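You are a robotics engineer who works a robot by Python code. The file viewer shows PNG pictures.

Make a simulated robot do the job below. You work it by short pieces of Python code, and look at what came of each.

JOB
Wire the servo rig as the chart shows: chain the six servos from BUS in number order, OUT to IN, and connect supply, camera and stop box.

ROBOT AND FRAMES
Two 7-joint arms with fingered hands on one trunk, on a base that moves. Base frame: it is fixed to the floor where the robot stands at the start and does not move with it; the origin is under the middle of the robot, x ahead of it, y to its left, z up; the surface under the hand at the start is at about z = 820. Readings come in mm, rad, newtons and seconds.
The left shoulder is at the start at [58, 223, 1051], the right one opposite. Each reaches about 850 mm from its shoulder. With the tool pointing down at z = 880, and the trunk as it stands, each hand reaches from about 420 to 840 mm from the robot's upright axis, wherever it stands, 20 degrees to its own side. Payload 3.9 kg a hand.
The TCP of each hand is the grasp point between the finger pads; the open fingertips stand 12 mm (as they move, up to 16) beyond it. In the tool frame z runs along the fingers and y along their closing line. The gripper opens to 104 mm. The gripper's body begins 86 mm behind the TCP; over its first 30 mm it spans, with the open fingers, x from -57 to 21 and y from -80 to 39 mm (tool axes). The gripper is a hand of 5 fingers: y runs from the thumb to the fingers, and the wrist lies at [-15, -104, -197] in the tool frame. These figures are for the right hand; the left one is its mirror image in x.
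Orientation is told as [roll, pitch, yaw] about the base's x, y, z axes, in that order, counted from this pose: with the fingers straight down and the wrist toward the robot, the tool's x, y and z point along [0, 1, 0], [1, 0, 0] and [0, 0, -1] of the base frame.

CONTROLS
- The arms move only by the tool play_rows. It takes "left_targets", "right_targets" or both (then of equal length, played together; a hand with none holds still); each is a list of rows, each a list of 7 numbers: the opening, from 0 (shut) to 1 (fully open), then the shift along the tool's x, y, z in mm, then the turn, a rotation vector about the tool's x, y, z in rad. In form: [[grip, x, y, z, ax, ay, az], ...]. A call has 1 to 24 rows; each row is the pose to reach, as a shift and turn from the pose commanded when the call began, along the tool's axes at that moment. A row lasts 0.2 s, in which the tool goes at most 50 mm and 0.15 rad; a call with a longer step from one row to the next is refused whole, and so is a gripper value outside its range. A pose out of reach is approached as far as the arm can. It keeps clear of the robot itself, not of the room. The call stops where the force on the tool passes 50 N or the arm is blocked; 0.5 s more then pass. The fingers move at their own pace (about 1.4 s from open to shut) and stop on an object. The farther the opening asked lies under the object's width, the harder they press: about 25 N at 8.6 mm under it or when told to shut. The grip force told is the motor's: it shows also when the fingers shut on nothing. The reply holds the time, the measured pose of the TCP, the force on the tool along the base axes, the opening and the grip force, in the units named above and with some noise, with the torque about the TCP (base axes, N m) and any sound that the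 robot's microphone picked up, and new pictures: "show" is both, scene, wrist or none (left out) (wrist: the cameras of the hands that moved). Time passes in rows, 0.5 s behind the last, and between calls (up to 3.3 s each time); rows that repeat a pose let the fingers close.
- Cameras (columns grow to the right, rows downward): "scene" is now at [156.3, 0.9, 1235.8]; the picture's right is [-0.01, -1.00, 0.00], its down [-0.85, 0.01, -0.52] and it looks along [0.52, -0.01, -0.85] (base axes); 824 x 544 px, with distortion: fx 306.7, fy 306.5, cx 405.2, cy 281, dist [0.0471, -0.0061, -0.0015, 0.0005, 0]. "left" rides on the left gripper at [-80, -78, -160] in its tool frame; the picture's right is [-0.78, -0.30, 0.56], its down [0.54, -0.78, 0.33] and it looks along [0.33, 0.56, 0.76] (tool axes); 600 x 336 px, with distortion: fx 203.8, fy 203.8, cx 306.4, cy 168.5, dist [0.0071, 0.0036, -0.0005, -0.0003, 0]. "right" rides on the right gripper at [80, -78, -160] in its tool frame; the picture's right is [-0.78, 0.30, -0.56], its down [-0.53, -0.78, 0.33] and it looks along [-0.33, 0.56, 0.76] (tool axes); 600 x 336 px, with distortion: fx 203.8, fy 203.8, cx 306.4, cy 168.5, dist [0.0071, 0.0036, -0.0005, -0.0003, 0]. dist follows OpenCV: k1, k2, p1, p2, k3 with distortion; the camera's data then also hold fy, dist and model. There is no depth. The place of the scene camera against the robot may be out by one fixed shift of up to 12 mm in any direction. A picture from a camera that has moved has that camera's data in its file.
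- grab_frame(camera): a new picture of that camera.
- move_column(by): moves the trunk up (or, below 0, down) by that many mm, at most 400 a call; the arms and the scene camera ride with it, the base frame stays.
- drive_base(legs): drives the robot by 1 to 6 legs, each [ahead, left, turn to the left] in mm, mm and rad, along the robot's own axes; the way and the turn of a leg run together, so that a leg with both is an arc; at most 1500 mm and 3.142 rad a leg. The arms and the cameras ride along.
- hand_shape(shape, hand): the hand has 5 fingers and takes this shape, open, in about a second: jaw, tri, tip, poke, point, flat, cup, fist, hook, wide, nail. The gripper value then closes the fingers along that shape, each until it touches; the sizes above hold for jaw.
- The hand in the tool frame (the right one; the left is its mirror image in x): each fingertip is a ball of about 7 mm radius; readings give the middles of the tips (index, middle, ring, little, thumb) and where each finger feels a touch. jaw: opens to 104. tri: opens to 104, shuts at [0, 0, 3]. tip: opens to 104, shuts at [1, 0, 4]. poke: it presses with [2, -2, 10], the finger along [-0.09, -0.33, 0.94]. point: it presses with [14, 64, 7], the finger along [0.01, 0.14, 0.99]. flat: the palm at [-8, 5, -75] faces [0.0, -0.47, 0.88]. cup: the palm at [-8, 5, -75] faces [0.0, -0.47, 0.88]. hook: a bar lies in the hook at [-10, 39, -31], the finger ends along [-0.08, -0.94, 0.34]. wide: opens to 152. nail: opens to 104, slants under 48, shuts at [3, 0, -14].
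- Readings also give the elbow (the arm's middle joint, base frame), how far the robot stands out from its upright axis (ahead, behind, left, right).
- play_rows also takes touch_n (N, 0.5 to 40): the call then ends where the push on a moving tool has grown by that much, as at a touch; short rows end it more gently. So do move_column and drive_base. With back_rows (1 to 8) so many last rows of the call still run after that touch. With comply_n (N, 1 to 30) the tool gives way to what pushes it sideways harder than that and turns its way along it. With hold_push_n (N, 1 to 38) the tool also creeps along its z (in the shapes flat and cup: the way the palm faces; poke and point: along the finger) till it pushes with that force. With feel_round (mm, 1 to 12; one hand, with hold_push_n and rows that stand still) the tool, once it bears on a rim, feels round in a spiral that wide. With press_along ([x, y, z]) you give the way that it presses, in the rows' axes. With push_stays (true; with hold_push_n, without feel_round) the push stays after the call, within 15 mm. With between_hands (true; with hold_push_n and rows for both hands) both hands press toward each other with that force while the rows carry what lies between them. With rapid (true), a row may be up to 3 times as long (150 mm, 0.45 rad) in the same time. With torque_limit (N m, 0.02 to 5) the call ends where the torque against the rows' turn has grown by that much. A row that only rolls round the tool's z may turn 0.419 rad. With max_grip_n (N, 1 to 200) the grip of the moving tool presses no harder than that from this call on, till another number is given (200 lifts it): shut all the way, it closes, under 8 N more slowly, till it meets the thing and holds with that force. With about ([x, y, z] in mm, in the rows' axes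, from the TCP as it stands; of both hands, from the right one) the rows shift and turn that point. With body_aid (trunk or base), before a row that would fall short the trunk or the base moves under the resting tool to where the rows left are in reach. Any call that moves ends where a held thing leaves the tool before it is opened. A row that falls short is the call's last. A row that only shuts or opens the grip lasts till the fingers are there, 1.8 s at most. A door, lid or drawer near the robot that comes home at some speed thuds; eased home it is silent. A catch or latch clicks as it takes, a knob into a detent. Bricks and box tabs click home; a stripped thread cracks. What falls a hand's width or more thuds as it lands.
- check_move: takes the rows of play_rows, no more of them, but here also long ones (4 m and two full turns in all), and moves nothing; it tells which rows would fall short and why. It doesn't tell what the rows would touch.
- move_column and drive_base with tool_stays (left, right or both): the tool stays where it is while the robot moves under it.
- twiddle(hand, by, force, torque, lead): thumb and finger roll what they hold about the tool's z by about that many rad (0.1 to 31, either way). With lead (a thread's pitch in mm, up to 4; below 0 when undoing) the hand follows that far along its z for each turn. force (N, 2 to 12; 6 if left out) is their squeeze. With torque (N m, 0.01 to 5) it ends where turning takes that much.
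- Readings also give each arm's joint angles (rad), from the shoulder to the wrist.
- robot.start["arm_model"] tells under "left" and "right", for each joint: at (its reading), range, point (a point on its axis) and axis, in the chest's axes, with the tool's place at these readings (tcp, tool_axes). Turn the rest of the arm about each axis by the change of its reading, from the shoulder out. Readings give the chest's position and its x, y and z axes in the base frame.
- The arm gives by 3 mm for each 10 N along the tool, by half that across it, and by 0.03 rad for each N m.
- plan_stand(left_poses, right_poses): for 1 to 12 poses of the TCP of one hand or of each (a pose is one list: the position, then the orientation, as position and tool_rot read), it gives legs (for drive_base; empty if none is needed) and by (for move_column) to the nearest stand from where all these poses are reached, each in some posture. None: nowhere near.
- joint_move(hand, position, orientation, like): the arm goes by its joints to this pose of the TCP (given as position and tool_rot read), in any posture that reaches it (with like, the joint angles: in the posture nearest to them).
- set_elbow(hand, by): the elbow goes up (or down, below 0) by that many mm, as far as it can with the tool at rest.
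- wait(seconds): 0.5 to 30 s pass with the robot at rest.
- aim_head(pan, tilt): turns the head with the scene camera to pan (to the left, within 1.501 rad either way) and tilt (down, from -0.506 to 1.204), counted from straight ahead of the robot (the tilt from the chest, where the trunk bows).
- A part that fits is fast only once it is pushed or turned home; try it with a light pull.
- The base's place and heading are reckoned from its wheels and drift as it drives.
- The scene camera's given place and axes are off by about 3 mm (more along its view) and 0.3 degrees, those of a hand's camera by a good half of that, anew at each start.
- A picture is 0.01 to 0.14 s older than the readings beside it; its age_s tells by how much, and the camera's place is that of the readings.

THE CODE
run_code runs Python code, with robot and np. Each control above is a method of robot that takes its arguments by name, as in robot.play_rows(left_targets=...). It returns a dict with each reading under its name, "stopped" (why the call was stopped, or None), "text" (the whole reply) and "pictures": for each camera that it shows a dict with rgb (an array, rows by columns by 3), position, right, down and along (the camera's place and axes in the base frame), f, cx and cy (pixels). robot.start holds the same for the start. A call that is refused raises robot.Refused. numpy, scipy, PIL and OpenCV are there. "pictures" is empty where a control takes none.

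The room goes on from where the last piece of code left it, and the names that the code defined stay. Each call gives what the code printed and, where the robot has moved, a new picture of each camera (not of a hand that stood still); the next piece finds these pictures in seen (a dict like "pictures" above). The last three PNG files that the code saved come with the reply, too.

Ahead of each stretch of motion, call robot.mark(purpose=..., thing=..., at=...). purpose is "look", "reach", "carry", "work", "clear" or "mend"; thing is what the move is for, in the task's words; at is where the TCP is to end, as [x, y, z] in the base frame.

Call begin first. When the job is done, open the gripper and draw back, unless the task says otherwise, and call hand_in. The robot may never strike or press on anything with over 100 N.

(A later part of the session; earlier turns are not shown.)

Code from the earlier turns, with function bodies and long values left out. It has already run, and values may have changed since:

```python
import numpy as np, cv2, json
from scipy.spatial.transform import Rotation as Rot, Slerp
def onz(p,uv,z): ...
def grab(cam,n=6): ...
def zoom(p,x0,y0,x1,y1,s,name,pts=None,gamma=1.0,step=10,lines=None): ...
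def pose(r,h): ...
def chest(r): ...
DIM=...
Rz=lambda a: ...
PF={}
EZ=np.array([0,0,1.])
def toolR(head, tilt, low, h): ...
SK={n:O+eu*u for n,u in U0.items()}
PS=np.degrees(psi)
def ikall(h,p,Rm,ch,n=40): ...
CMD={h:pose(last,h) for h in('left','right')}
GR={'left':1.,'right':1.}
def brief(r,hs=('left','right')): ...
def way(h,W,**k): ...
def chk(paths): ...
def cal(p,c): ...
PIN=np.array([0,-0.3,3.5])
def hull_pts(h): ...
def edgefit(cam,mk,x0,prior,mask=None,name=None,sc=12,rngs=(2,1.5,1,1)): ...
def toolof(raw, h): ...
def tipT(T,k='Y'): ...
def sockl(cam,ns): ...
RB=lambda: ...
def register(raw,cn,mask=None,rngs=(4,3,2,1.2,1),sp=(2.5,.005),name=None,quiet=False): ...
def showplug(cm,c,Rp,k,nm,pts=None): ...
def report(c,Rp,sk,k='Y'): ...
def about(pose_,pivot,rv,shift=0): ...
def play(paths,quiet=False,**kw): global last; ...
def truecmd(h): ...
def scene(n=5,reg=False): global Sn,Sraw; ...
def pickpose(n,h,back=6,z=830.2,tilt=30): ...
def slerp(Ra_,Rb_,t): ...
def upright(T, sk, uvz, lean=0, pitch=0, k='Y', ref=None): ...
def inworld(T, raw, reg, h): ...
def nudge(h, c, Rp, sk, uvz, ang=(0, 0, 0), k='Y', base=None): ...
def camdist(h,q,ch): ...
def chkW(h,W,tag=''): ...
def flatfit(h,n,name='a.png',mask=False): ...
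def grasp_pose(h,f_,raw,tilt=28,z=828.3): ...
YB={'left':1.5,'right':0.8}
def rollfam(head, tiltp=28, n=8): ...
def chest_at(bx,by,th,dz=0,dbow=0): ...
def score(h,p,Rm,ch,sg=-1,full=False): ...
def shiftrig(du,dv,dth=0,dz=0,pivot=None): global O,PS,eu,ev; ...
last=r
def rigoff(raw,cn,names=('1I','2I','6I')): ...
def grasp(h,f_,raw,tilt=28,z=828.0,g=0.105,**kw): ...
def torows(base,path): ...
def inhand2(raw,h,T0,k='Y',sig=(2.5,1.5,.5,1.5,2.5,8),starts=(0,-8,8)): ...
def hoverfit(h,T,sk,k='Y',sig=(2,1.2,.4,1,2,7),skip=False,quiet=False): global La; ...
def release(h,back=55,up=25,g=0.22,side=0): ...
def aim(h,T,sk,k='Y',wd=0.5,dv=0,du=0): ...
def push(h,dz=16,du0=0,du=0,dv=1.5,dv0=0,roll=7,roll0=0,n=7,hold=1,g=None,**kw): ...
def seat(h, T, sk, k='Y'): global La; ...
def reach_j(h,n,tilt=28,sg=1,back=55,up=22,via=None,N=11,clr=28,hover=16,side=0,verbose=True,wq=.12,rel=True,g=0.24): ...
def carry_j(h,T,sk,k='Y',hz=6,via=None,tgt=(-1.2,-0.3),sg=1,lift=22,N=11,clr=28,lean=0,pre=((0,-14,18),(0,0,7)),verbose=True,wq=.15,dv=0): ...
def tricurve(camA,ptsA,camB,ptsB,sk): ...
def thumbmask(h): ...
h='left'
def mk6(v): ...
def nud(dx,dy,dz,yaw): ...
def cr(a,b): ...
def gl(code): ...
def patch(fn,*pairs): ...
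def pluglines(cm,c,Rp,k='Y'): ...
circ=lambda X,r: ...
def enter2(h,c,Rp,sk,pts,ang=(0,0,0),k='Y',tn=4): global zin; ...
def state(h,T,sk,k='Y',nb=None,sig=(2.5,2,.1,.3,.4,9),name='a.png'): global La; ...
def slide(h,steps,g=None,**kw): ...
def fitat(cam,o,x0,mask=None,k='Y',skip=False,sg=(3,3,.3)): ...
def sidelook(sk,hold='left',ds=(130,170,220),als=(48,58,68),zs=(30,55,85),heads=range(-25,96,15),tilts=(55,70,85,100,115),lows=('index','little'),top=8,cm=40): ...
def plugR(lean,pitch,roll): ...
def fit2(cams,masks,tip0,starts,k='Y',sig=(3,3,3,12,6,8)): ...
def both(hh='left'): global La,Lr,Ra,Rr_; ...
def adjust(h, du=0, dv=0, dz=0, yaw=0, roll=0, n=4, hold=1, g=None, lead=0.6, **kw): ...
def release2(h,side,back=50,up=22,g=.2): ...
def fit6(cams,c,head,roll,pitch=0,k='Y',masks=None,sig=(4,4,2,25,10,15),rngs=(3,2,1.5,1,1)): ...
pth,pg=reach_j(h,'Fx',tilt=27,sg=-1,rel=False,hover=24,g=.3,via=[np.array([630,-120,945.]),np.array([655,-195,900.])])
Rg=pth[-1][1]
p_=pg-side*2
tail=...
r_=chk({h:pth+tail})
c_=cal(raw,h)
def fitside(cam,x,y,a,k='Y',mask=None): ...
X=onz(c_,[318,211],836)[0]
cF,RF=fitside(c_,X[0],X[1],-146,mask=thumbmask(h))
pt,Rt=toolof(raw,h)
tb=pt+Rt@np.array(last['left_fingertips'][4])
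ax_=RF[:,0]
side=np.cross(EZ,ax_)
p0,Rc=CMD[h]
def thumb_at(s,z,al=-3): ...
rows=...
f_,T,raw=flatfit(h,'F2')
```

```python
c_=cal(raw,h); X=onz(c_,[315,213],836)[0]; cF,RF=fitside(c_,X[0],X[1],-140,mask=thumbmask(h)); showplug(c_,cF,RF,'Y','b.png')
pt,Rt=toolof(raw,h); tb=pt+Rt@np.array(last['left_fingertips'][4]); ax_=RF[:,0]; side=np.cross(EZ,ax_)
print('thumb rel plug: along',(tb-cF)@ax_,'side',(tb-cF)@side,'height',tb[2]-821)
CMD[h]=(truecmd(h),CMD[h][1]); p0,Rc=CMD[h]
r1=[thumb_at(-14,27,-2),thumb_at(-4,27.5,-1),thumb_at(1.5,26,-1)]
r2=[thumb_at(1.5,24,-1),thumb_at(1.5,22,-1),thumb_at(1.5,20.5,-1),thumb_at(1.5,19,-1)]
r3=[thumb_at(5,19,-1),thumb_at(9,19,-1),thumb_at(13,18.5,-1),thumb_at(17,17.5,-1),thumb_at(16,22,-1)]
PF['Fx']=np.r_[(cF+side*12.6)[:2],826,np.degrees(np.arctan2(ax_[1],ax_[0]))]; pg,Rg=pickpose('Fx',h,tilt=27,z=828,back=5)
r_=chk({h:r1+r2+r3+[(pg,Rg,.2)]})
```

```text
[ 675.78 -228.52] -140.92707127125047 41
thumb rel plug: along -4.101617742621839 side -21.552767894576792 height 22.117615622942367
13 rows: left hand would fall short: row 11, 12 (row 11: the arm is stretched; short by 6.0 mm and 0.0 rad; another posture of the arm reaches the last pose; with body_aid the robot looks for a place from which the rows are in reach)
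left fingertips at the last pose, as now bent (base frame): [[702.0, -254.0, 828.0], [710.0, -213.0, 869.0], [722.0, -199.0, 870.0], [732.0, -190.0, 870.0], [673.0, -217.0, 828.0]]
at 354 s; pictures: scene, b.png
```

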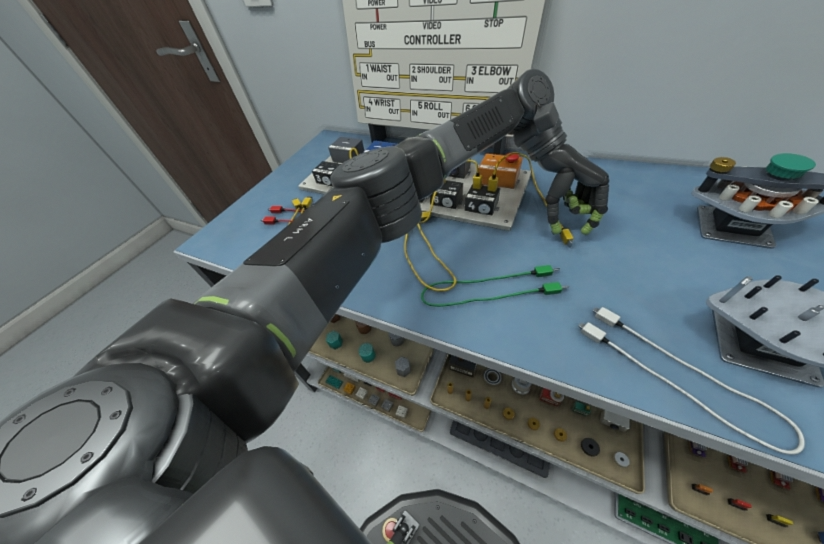

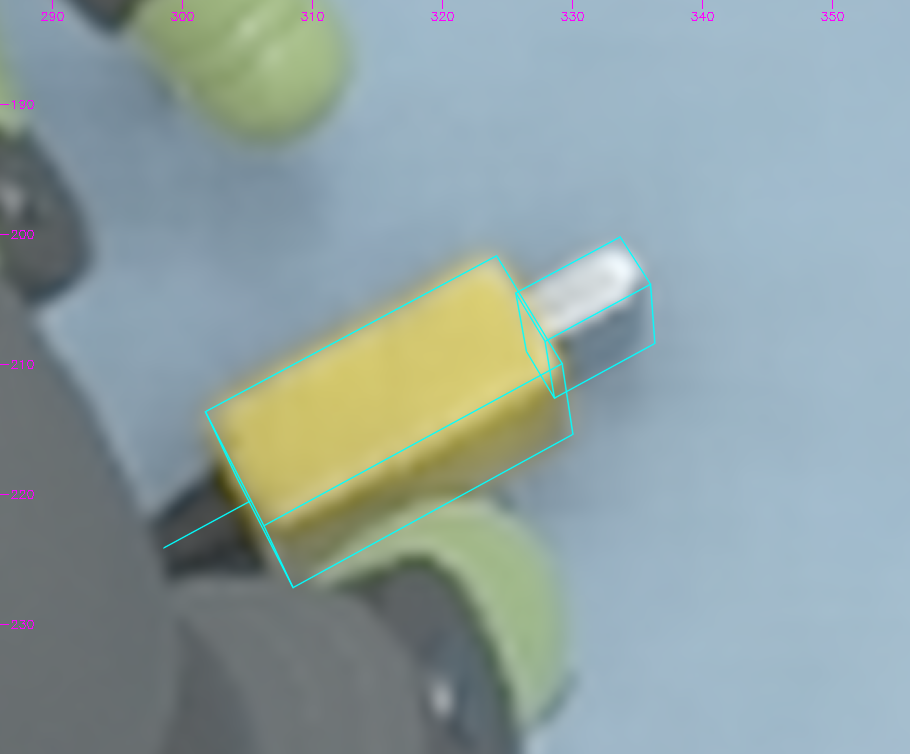

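```python
Rn=toolR(-137,27,'little',h); tb0=np.array([0.2,-18.6,2.9]); off=pt-CMD[h][0]
def thumb2(s,z,al=-1): return (cF*[1,1,0]+EZ*(821+z)+side*s+ax_*al-Rn@tb0-off,Rn,.22)
r1=[(*thumb2(-14,27,-2)[:1],slerp(Rc,Rn,.5),.22),thumb2(-5,27.5),thumb2(1.5,26.5),thumb2(1.5,25)]
r2=[thumb2(1.5,23.5),thumb2(1.5,22),thumb2(1.5,20.5),thumb2(1.5,19)]
r3=[thumb2(5,19),thumb2(9,19),thumb2(13,18.5),thumb2(17,17.5),thumb2(15,22),thumb2(4,26),thumb2(-6,25,-4)]
r_=chk({h:r1+r2+r3+[(pg,Rg,.2)]})
if 'every row' in r_['text']:
    robot.mark(purpose='mend',thing='yellow lead plug for servo 5 IN (roll it flat)',at=r3[-1][0].tolist())
    play({h:r1}); print(last['left_fingertips'][4])
    r=robot.play_rows(left_targets=torows(CMD[h],r2+r3),touch_n=2,back_rows=7); last=r; CMD[h]=pose(r,h); GR[h]=.22; brief(r,(h,))
    PF['F2']=PF['Fx'].copy(); f_,T,raw=flatfit(h,'F2')
```

```text
16 rows: every row is in reach
left fingertips at the last pose, as now bent (base frame): [[702.0, -254.0, 828.0], [710.0, -213.0, 869.0], [722.0, -199.0, 870.0], [732.0, -190.0, 870.0], [673.0, -217.0, 828.0]]
t 355.0 stopped None
  left [ 690.7 -241.   848.8] dcmd [ 0.68 -0.49 -0.23] drot [ 0.41 -0.1   0.13] F [0.1, 0.4, 1.6] T [-0.02, -0.01, -0.02] w 19.9 gf 0.1 q [ 1.6   0.45 -1.33  0.83  2.03 -1.22 -0.41] 
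    tips [-1.2, 12.5, 3.2] [-1.2, -11.7, 1.3]
   left joints allow a turn about the tool's z of [0.349, -1.92]
[-1.2, -11.7, 1.3]
t 358.0 stopped None
  left [ 688.4 -231.   853.3] dcmd [0. 0. 0.] drot [0. 0. 0.] F [0.0, -0.5, 0.5] T [0.03, 0.01, -0.03] w 23.8 gf 0.1 q [ 1.6   0.47 -1.31  0.84  2.02 -1.24 -0.41] 
    tips [0.1, 17.6, 3.9] [-0.3, -19.2, 2.0]
   left joints allow a turn about the tool's z of [0.349, -2.094]
   a touch in row 3; it went on from row 5 
F2 hand cam [ 681.72 -243.06  826.   -149.55] 22.7 was [ 683.72 -238.3   826.   -140.93] tag-reading [-0.52 -2.23  0.49]
T [ 2.47  3.07 29.85] yaw -12.3
at 358 s; pictures: scene, left, a.png
```

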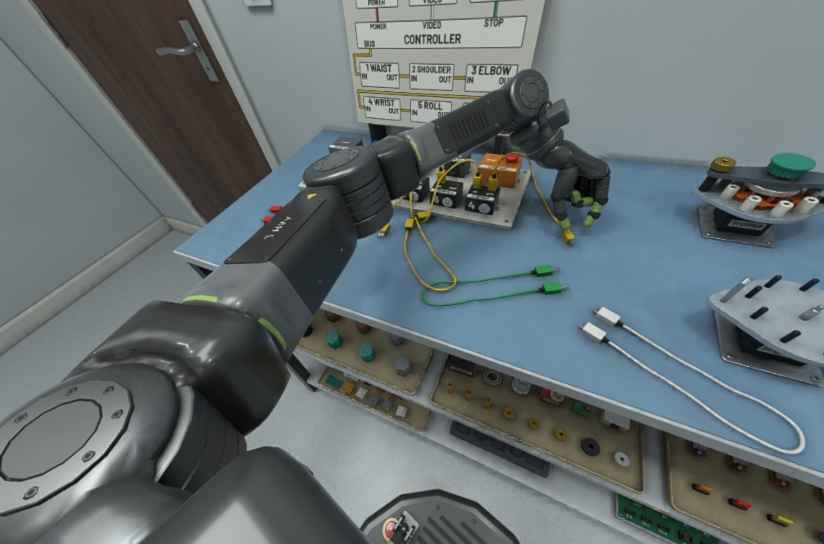

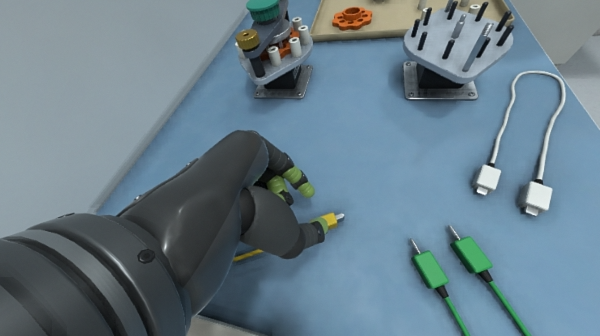

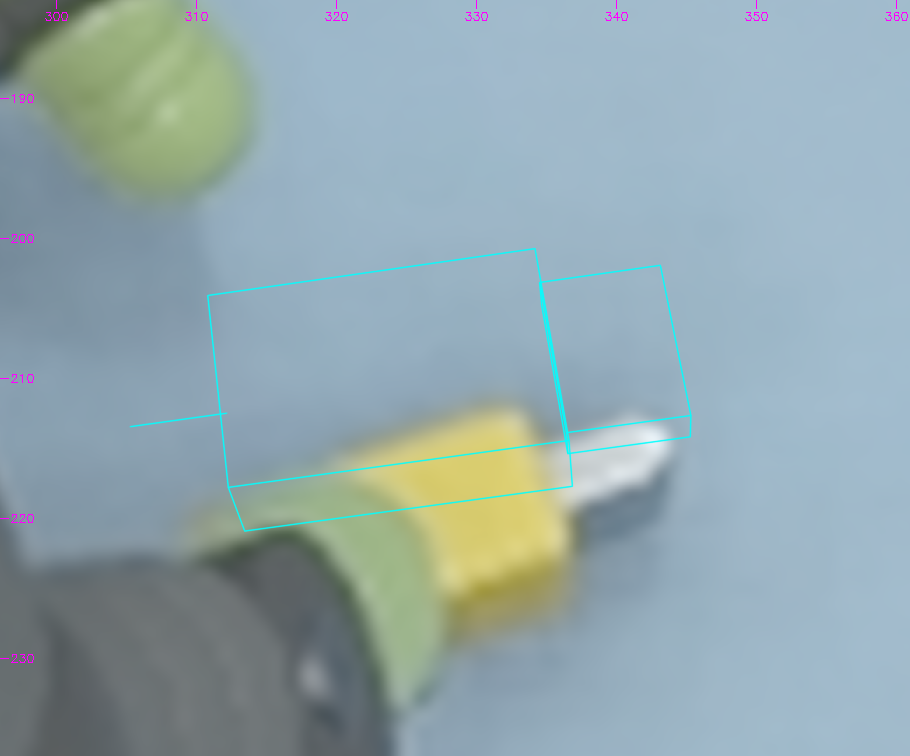

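```python
c_=cal(raw,h); X=onz(c_,[322,221],836)[0]; cF,RF=fitside(c_,X[0],X[1],-141,mask=thumbmask(h)); showplug(c_,cF,RF,'Y','b.png')
ch=chest(last); print(last['left_joint angles'])
for s in('5I','1I'):
  for tl in(54,60):
    Rm=toolR(PS+90,tl,'index',h); p=SK[s]+EZ*19
    S_=[x for x in ikall(h,p,Rm,ch,80) if x[2][2]>940 and x[0][1]<2.1]
    for sg in(1,-1):
        B_=sorted([x for x in S_ if x[0][5]*sg>0],key=lambda x:x[2][2])
        for x in B_[::max(1,len(B_)//3)]: print(s,tl,x[0],round(x[1],2),x[2].round(),round(camdist(h,x[0],ch)))
Hh,rr=hull_pts(h); Rm=toolR(PS+90,58,'index',h); print(np.c_[(EZ*19+Hh@Rm.T)@RB().T,rr].round())
```

```text
[ 675.81 -229.4 ] -134.9434238159243 35
[1.6, 0.471, -1.306, 0.843, 2.021, -1.239, -0.412]
5I 54 [ 1.37 -0.36  1.14  1.53  1.92  0.75  2.02] 0.04 [ 398. -233.  942.] 104
5I 54 [ 1.77  1.03 -1.72  1.53 -2.63  1.5  -2.62] 0.23 [ 289.  135. 1052.] 106
5I 54 [ 1.99 -0.35  2.05  1.53  1.37  0.12  1.91] 0.05 [ 410. -230. 1117.] 106
5I 54 [ 1.37 -0.36  1.14  1.53 -1.23 -0.75 -1.13] 0.04 [ 398. -233.  942.] 104
5I 54 [ 1.59  1.03 -1.46  1.53  0.41 -1.55  0.43] 0.46 [ 287.  136. 1023.] 106
5I 54 [ 2.08  0.96 -2.18  1.53  0.67 -1.39  0.68] 0.39 [ 296.  124. 1104.] 106
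5I 54 [ 2.23 -0.17  2.44  1.53  1.63 -0.2   1.35] 0.13 [ 398. -177. 1186.] 106
5I 60 [ 1.51  1.   -1.4   1.52 -2.85  1.6  -2.77] 0.01 [ 293.  130. 1008.] 106
5I 60 [ 1.91  0.97 -1.98  1.52 -2.62  1.5  -2.55] 0.24 [ 301.  125. 1075.] 106
5I 60 [ 2.15  0.87 -2.37  1.52 -2.45  1.4  -2.39] 0.19 [ 312.  107. 1124.] 106
5I 60 [ 1.18  0.91 -0.88  1.52  0.05 -1.64  0.15] 0.37 [290. 114. 945.] 106
5I 60 [ 1.65  1.   -1.59  1.52  0.37 -1.57  0.45] 0.43 [ 295.  131. 1030.] 106
5I 60 [ 1.96 -0.38  2.05  1.52 -2.61 -0.05 -0.41] 0.03 [ 410. -238. 1105.] 106
5I 60 [ 2.19 -0.2   2.44  1.52  1.58 -0.29  1.38] 0.13 [ 403. -187. 1173.] 106
1I 54 [ 1.4  -0.19  1.2   1.47  2.08  0.75  1.83] 0.21 [ 412. -179.  946.] 103
1I 54 [ 1.73 -0.24  1.66  1.47  1.95  0.43  1.57] 0.16 [ 426. -193. 1041.] 106
1I 54 [ 2.13  1.09 -2.24  1.47 -2.5   1.24 -2.55] 0.32 [ 261.  148. 1100.] 106
1I 54 [ 1.04  1.   -0.62  1.47  0.14 -1.47  0.05] 0.54 [255. 135. 941.] 106
1I 54 [ 1.68 -0.24  1.59  1.47 -1.18 -0.48 -1.53] 0.16 [ 426. -194. 1027.] 106
1I 54 [-1.04  2.04  0.94  1.47  0.63 -1.25  0.57] 0.11 [ 260.  150. 1096.] 106
1I 60 [ 1.41 -0.24  1.27  1.48  2.02  0.6   1.8 ] 0.16 [ 411. -194.  950.] 106
1I 60 [ 1.74 -0.26  1.72  1.48  1.96  0.28  1.48] 0.14 [ 425. -201. 1043.] 106
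1I 60 [-1.08  2.07  0.94  1.48 -2.6   1.31 -2.56] 0.07 [ 269.  145. 1091.] 106
1I 60 [ 2.2  -0.    2.44  1.48 -1.96  0.29 -1.51] 0.13 [ 404. -122. 1180.] 106
1I 60 [ 1.08  1.02 -0.75  1.48  0.09 -1.48  0.08] 0.53 [256. 137. 948.] 106
1I 60 [ 1.55  1.14 -1.46  1.48  0.33 -1.42  0.35] 0.59 [ 256.  154. 1022.] 106
1I 60 [ 2.05  1.08 -2.18  1.48  0.54 -1.32  0.58] 0.39 [ 268.  146. 1089.] 106
[[ 178.  -78.   36.   27.]
 [ 159. -104.  136.   55.]
 [ 112.  -62.  106.   45.]
 [  -3.   25.   78.    2.]
 [  -4.   25.   64.    2.]
 [   5.   25.   50.    2.]
 [  34.   25.  102.    6.]
 [  48.   35.   37.   12.]
 [  82.   20.   58.   14.]
 [  51.  -40.   51.   20.]
 [  67.   -0.  120.   10.]
 [ 150.  -70.   66.   10.]]
at 358 s; pictures: b.png
```

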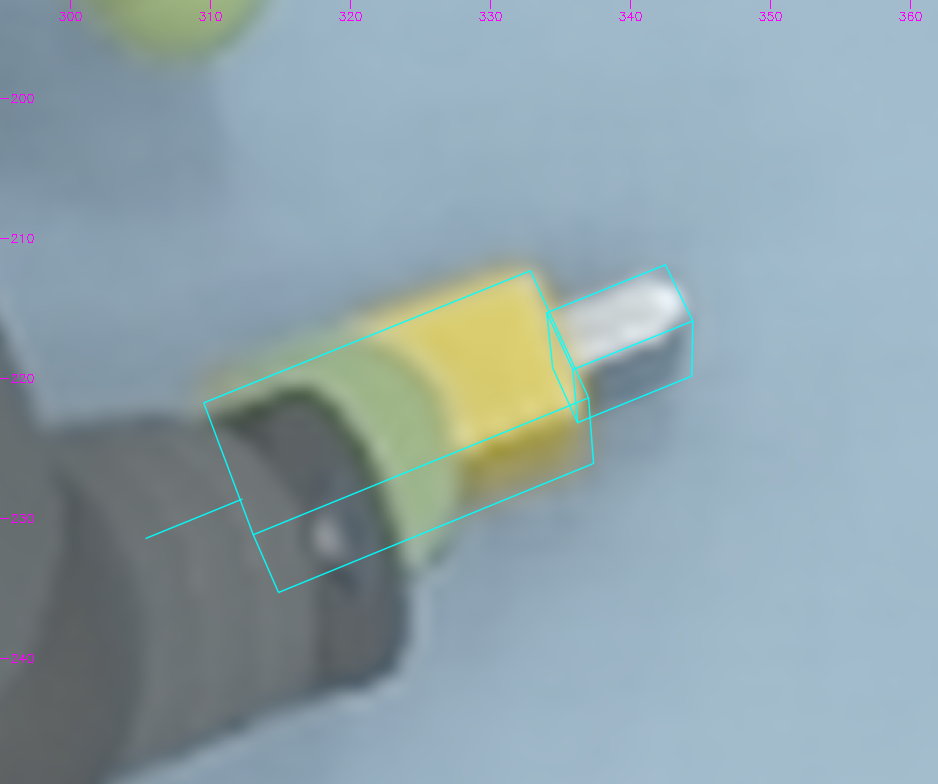

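```python
PF['F2']=np.r_[cF[:2],826,-137.]; pg,Rg=pickpose('F2',h,tilt=31,z=828,back=5)
CMD[h]=(truecmd(h),CMD[h][1]); off=toolof(raw,h)[0]-CMD[h][0]; pg=pg-off*[1,1,0]*.5
robot.mark(purpose='reach',thing='yellow lead plug for servo 5 IN',at=pg.tolist())
play({h:way(h,[(pg+EZ*20,Rg,.22),(pg+EZ*12,Rg,.22)],v=8,w=.05,rnd=4)})
raw=grab(h,6); c_=cal(raw,h); cF,RF=fitside(c_,*cF[:2],-137,mask=thumbmask(h)); showplug(c_,cF,RF,'Y','a.png')
pt,Rt=toolof(raw,h); print('T',Rt.T@(cF-pt),'tag-reading',pt-pose(last,h)[0])
```

```text
t 359.1 stopped None
  left [ 680.5 -224.5  843.1] dcmd [-0.58  0.29  0.1 ] drot [-0.08 -0.08  0.13] F [-1.2, 0.4, -0.3] T [-0.01, 0.02, 0.02] w 23.8 gf 0.0 q [ 1.56  0.47 -1.27  0.8   2.07 -1.28 -0.44] 
    tips [0.1, 17.6, 3.9] [-0.3, -19.2, 2.0]
   left joints allow a turn about the tool's z of [0.349, -2.094]
[ 676.14 -228.85] -137.881008982948 47
T [ 2.58 -0.66 15.13] tag-reading [ 0.16 -1.01 -0.2 ]
at 359 s; pictures: scene, left, a.png
```

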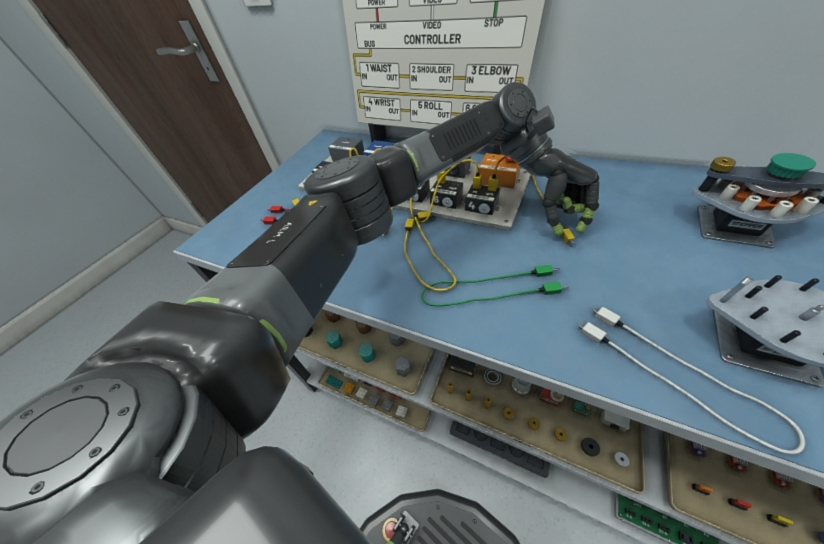

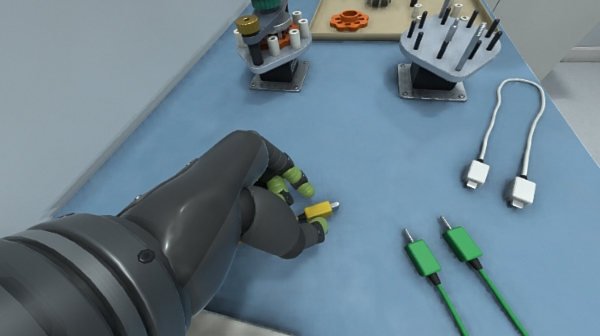

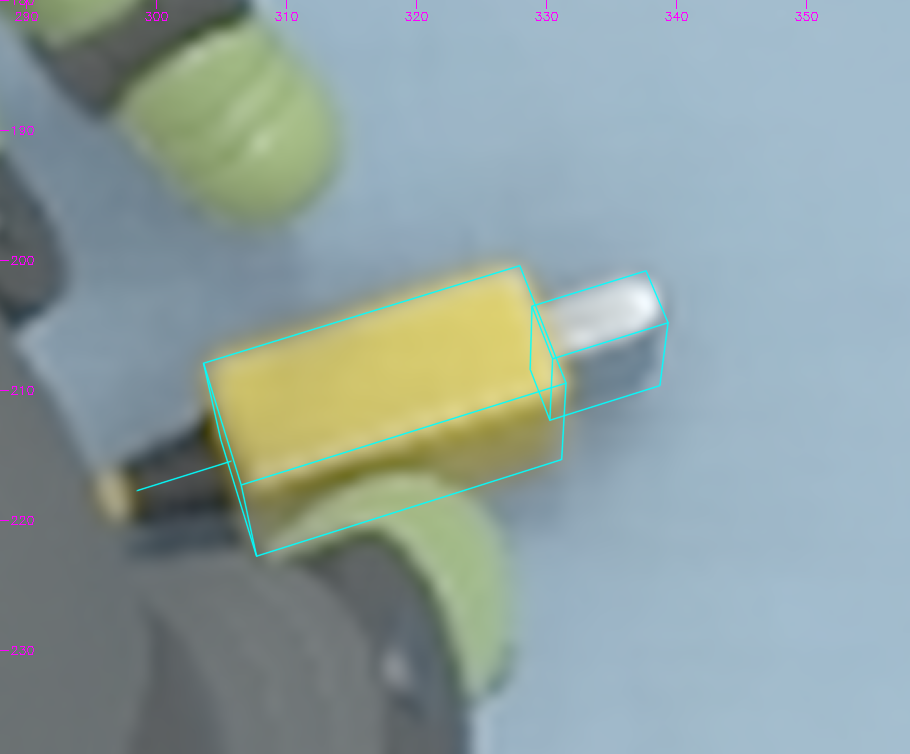

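```python
def grasp2(h,f_,raw,tilt=27,cap=12,up=.5,g=0.,dy=0,roll=0):
    global last
    pg,Rg=grasp_pose(h,f_,raw,tilt,828); pg=pg+Rg[:,1]*dy
    if roll: pg,Rg=about((pg,Rg),pg+Rg@PIN,Rz(np.radians(f_[3]))[:,0]*np.radians(roll))
    play({h:way(h,[(pg+EZ*2.6,Rg,GR[h])],v=9,w=.08)},quiet=True); g0=GR[h]
    rows=[(pg+EZ*z,Rg,g0) for z in(1.6,.6,-.4,-1.4,-2.4,-3.4)]; pe=pg+EZ*(-3.4+up)
    r=robot.play_rows(**{h+'_targets':torows(CMD[h],rows+[(pe,Rg,g0),(pe,Rg,g),(pe,Rg,g)])},touch_n=1.8,back_rows=3,max_grip_n=cap); last=r; GR[h]=g
    CMD[h]=(pose(r,h)[0],Rg); CMD[h]=(truecmd(h),Rg); brief(r,(h,)); print('pinch z by reading',(pose(r,h)[0]+pose(r,h)[1]@PIN)[2])
f_=np.r_[cF,-137.9]; grasp2(h,f_,raw,tilt=31,dy=.8)
raw=grab(h,6); c_=cal(raw,h); cF,RF=fitside(c_,*cF[:2],-137.9,mask=thumbmask(h)); showplug(c_,cF,RF,'Y','a.png')
pt,Rt=toolof(raw,h); T=(Rt.T@(cF-pt),Rt.T@RF); print('T',T[0],'yaw',np.degrees(T[1][1,0]),'tag-reading',pt-pose(last,h)[0])
```

```text
t 363.0 stopped None
  left [ 679.8 -223.3  832.1] dcmd [-0.7   0.38 -1.09] drot [-0.02  0.06  0.08] F [0.3, -1.1, 0.5] T [-0.01, -0.01, 0.03] w 8.2 gf 11.7 q [ 1.55  0.46 -1.27  0.77  2.06 -1.29 -0.48] 
    tips [-0.1, 10.6, 4.1] [0.2, -10.0, 2.9]
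   left_touch [[-0.7, 6.9, 2.9], None, None, None, [0.4, -5.4, 2.5]]
   left joints allow a turn about the tool's z of [0.175, -2.094]
   a touch in row 3; it went on from row 7 
pinch z by reading 829.1022305650765
[ 679.51 -228.79] -139.5221103099399 58
T [-2.66  1.31  4.96] yaw -1.6552439612017376 tag-reading [ 2.42 -1.28 -0.61]
at 363 s; pictures: scene, left, a.png
```

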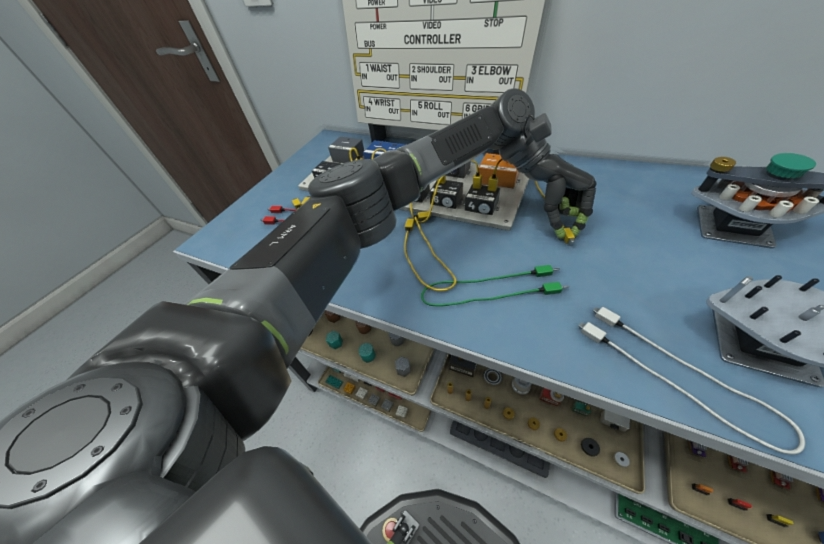

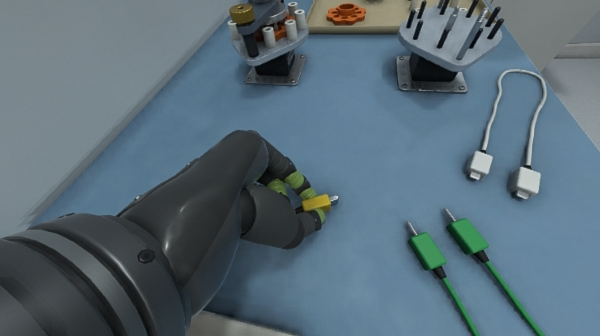

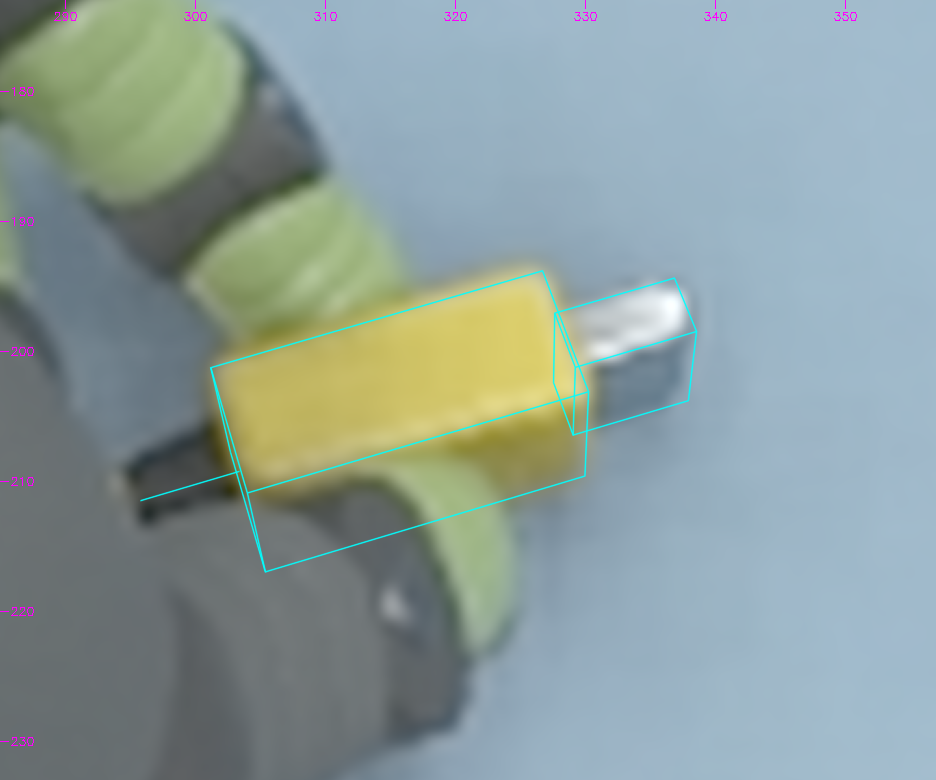

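```python
REF=[None]
patch('carry_j',("ref=toolR(PS,60,'index',h)","ref=(REF[0] if REF[0] is not None else toolR(PS,60,'index',h))"),("pe=about((ph,Rh),ph,ev*s_*np.radians(6),-EZ*22)","pe=about((ph,Rh),ph,(ev if REF[0] is None else np.cross(EZ,Rh[:,1])*-s_)*s_*np.radians(6),-EZ*22)"))
sk=SK['5I']; REF[0]=toolR(PS+90,59,'index',h); TF2=T; YBs=dict(YB); YB['left']=0.8
U=lambda u,v,z,s=None:(sk if s is None else s)+np.array([u,v,z],float)@RB()
pth=carry_j(h,T,sk,sg=-1,tgt=(0,0),hz=8,pre=((-13,-8,58),(-14,-1,35),(-12,0,6),(-4,0,1)),via=[U(340,-80,50),U(200,-75,85),U(70,-45,95)])
```

```text
cost 2.7
[ 1.58  0.47 -1.26  0.79  2.06 -1.31 -0.45] [ 680. -224.  855.] 100 1004 nose head -137 elev    2 | z head -138 tilt   30 | y head  -47 elev   0
[ 1.78  0.58 -1.37  1.03  1.83 -1.56 -0.2 ] [ 634. -158.  915.] 103 1063 nose head -141 elev   -9 | z head  175 tilt   25 | y head  -47 elev -19
[ 1.95  0.73 -1.53  1.24  1.49 -1.74  0.03] [608. -30. 946.] 106 1102 nose head -134 elev  -32 | z head  140 tilt   35 | y head  -19 elev -33
[ 2.06  0.88 -1.76  1.42  1.06 -1.72  0.26] [604. 100. 958.] 106 1114 nose head -123 elev  -61 | z head  122 tilt   46 | y head   11 elev -20
[ 2.13  1.02 -2.05  1.58  0.6  -1.53  0.51] [617. 190. 960.] 106 1111 nose head  -46 elev  -86 | z head  103 tilt   59 | y head   14 elev   1
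min clearance [ 65.  87.  82.  22.  21.  30.  56.  62.  59.  44.  85. 101.]
tip [[407.0, -78.0, -2.0], [364.0, -95.0, 29.0], [312.0, -100.0, 47.0], [257.0, -96.0, 57.0], [202.0, -87.0, 63.0], [146.0, -73.0, 65.0], [89.0, -55.0, 66.0], [33.0, -31.0, 66.0], [-13.0, -6.0, 61.0], [-9.0, 1.0, 14.0]]
21 rows: every row is in reach
at 363 s; pictures: scene
```

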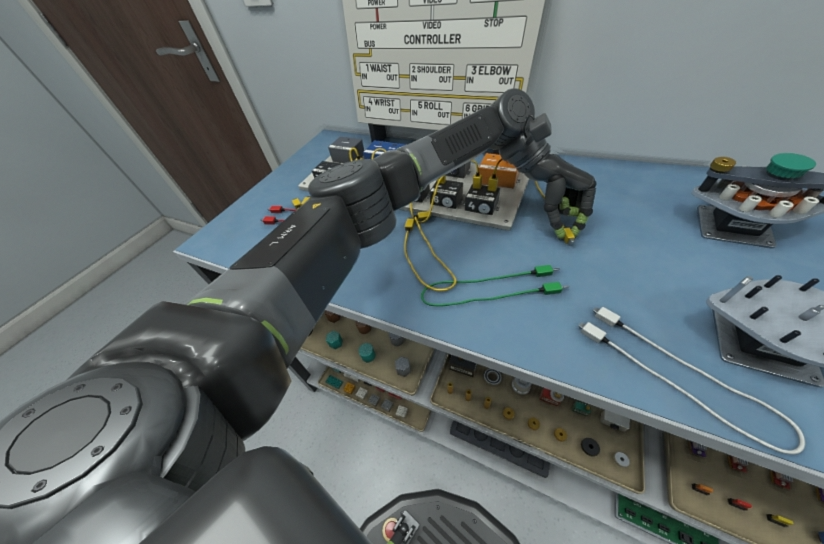

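```python
Tt=(T[0]-[0,YB[h],0],T[1]); ph,Rh=upright(Tt,sk,(0,0,0),ref=REF[0])
tipz=[RB()@(p+Rm@tipT(T)-sk) for p,Rm,g in pth]; i0=max(i for i,t in enumerate(tipz) if t[0]>5 and t[2]>50)
p1=pth[:i0+1]+[(ph+np.array([-6,-9,62])@RB(),Rh,0.),(ph+np.array([-12,-4,58])@RB(),Rh,0.)]
robot.mark(purpose='carry',thing='yellow lead plug to servo 5 IN',at=(ph+EZ*8).tolist())
play({h:p1})
Lr=grab(h,6); La=register(Lr,h,sp=(2,.004),name='c.png'); scene(6); Sg=register(Sraw,'scene',rngs=(4,3,2,1.2,1),sp=(6,.008))
c,Rp=inworld(T,Lr,La,h); report(c,Rp,sk,'Y')
zoom(La,260,130,460,300,6,'a.png',gamma=.6,lines=sockl(La,['5I'])+pluglines(La,c,Rp)); zoom(Sg,335,100,465,200,10,'b.png',gamma=.7,lines=sockl(Sg,['5I'])+pluglines(Sg,c,Rp));
```

```text
t 367.8 stopped None
  left [621.9 191.3 950.4] dcmd [ 0.99  1.2  -1.3 ] drot [-0.47  0.05 -0.28] F [-0.3, 0.0, -0.3] T [0.04, 0.0, -0.01] w 8.2 gf 12.2 q [ 2.06  1.02 -1.96  1.57  0.57 -1.53  0.49] 
    tips [-0.1, 10.6, 4.1] [0.2, -10.0, 2.9]
   left_touch [[-1.1, 6.8, 4.3], None, None, None, [-0.1, -5.5, 3.7]]
   left joints allow a turn about the tool's z of [1.745, -1.571]
register left N 409 med 0.1505 shift(u,v,z) [ 1.21 -0.08 -0.69] turn mrad [-0.35 -0.57  0.77]
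register scene N 236 med 0.16799999999999998 shift(u,v,z) [-1.63  0.22  1.9 ] turn mrad [-1.04 -0.22  0.88]
tip rel socket (u,v,z) [-10.3   -3.45  57.46] axis [ 0.01 -0.   -1.  ] width dir [ 1.   -0.    0.01]
at 373 s; pictures: scene, left, c.png, a.png, b.png
```

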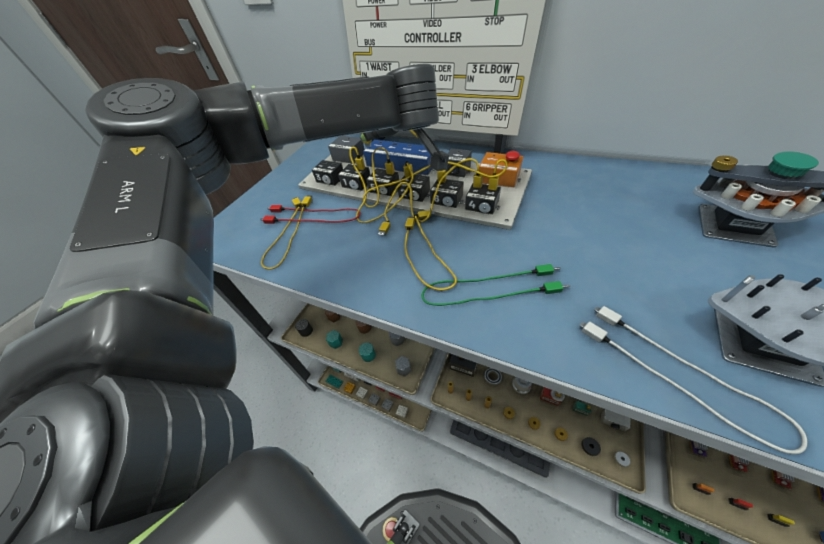

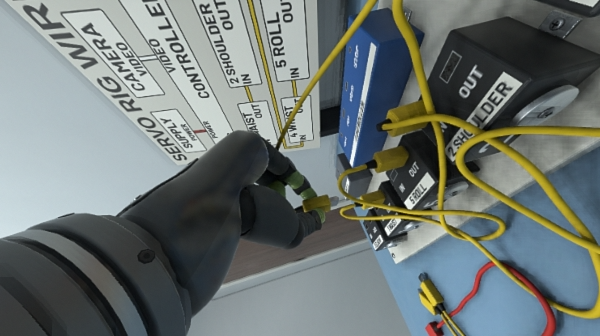

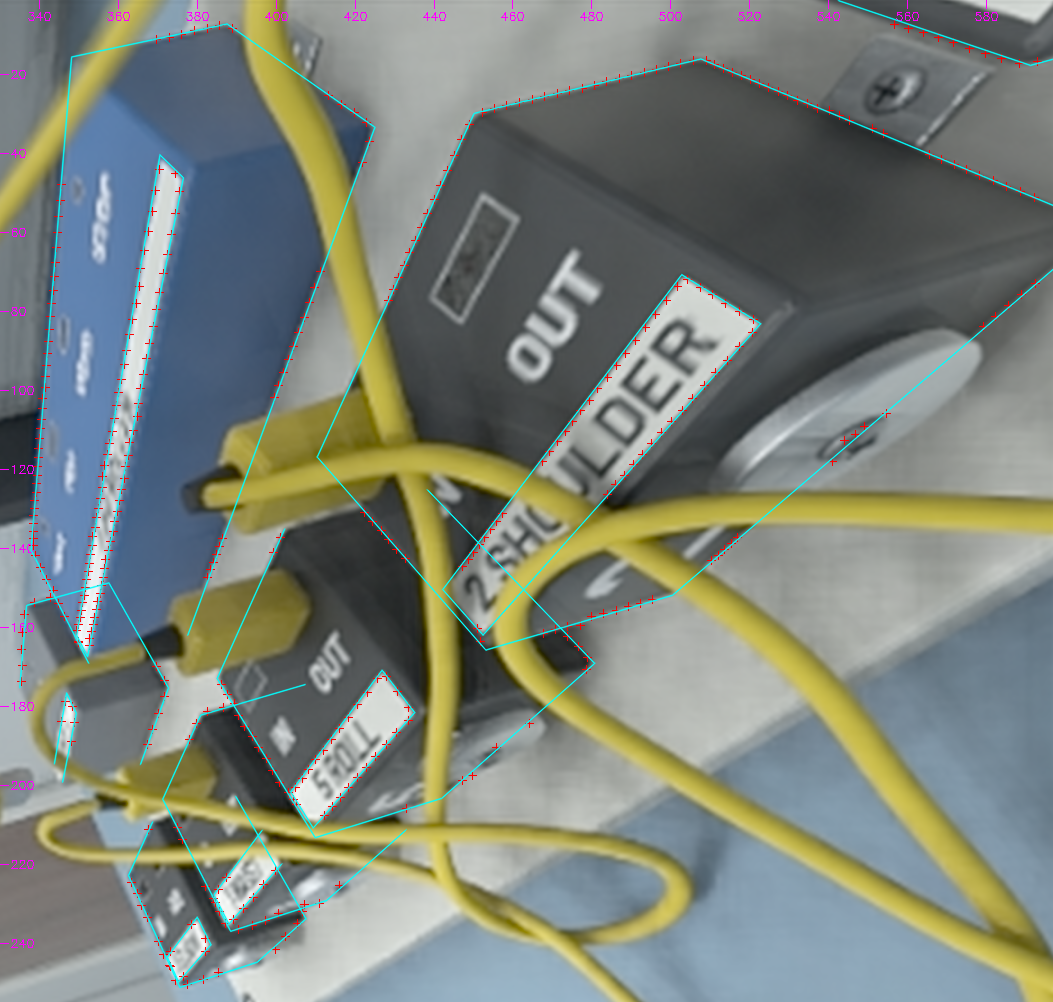

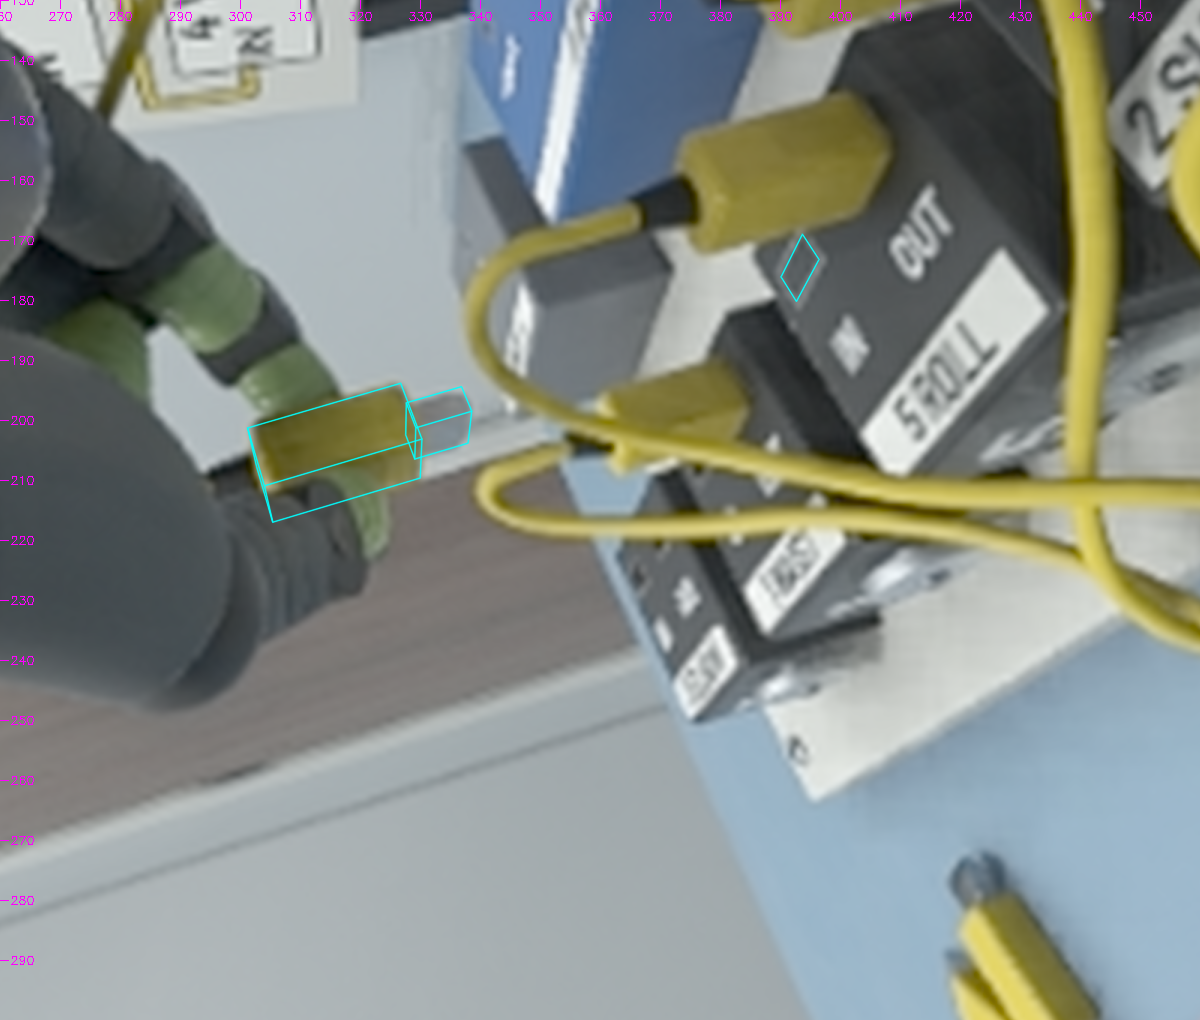

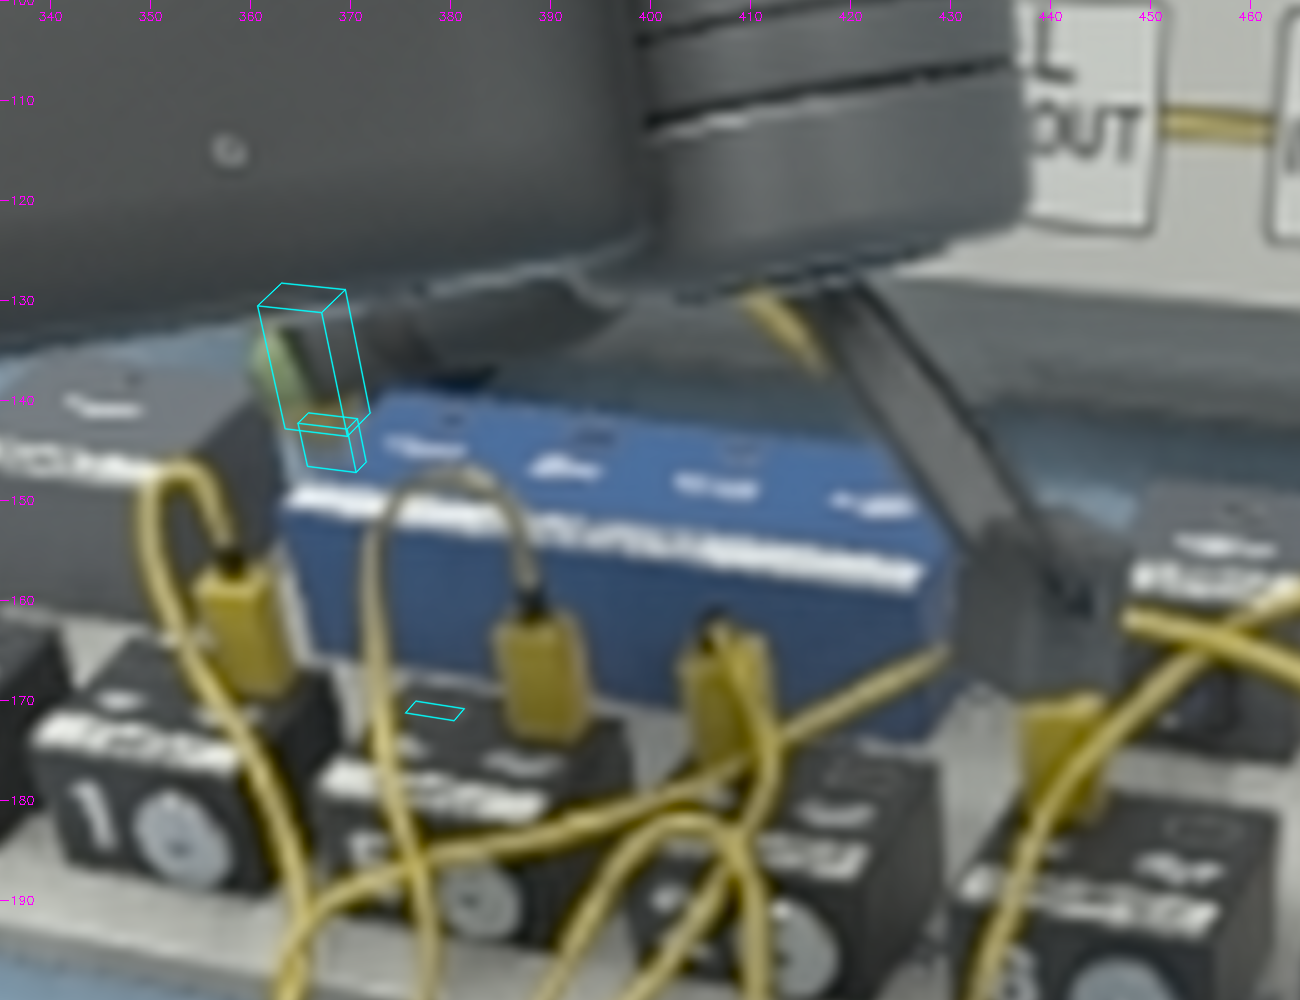

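```python
print('B',tricurve(La,[(367,166),(352,169),(342,175),(338,185),(343,195),(355,201),(375,205),(400,210),(430,212)],Sg,[(388,159),(386,152),(381,147.5),(375,150),(372.3,158),(372.6,170),(375,182),(377.5,194),(377,203)],sk))
print('A',tricurve(La,[(354,205),(345,207),(341,212),(346,217),(360,218),(380,217),(400,216),(430,220)],Sg,[(358,154),(356,149),(353,147),(350,150),(351,158),(355,168),(361,178),(364.5,190)],SK['1I']))
P=[nudge(h,c,Rp,sk,x) for x in((-13,-1,42),(-13,0,16),(-9,0,8),(0,0,6))]
pth=way(h,P,v=13,rnd=5); print(len(pth))
play({h:pth})
Lr=grab(h,8); La=register(Lr,h,sp=(2,.004)); scene(8); Sg=register(Sraw,'scene',rngs=(4,3,2,1.2,1),sp=(6,.008))
c,Rp=inworld(T,Lr,La,h); report(c,Rp,sk,'Y')
zoom(La,280,150,380,250,11,'a.png',gamma=.6,lines=sockl(La,['5I'])+pluglines(La,c,Rp)); zoom(Sg,355,135,415,190,18,'b.png',gamma=.55,lines=sockl(Sg,['5I'])+pluglines(Sg,c,Rp));
```

```text
B [[31.0, -1.0, 33.0, np.float64(0.1)], [-22.0, 31.0, 26.0, np.float64(0.0)], [17.0, 6.0, 51.0, np.float64(0.0)], [21.0, -5.0, 59.0, np.float64(0.0)], [41.0, -24.0, 64.0, np.float64(0.0)], [51.0, -35.0, 61.0, np.float64(0.1)], [5.0, -25.0, 32.0, np.float64(0.2)], [10.0, -37.0, 18.0, np.float64(0.2)], [17.0, -47.0, 1.0, np.float64(0.1)]]
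A [[3.0, 10.0, 26.0, np.float64(0.1)], [28.0, 1.0, 44.0, np.float64(0.0)], [24.0, -2.0, 50.0, np.float64(0.0)], [17.0, -7.0, 45.0, np.float64(0.0)], [19.0, -13.0, 31.0, np.float64(0.0)], [30.0, -22.0, 14.0, np.float64(0.1)], [45.0, -31.0, 0.0, np.float64(0.0)], [59.0, -46.0, -16.0, np.float64(0.1)]]
6
t 378.1 stopped None
  left [627.2 180.6 897.5] dcmd [ 0.46 -0.34 -2.73] drot [-0.47  0.05 -0.17] F [-0.2, 0.3, 0.2] T [-0.02, -0.02, 0.0] w 8.2 gf 12.0 q [ 1.94  0.98 -1.98  1.54  0.53 -1.5   0.6 ] 
    tips [-0.1, 10.6, 4.1] [0.2, -10.0, 2.9]
   left_touch [[-0.7, 7.3, 4.1], None, None, None, [-1.7, -5.2, 3.0]]
   left joints allow a turn about the tool's z of [1.745, -1.92]
register left N 258 med 0.1925 shift(u,v,z) [-0.54  0.38 -0.16] turn mrad [ 2.24 -1.91 -2.08]
register scene N 149 med 0.1925 shift(u,v,z) [-1.13 -0.33  1.  ] turn mrad [0.58 0.13 1.59]
tip rel socket (u,v,z) [-0.28 -0.24  5.04] axis [ 0.01 -0.   -1.  ] width dir [ 1.   -0.    0.01]
at 378 s; pictures: scene, left, a.png, b.png
```

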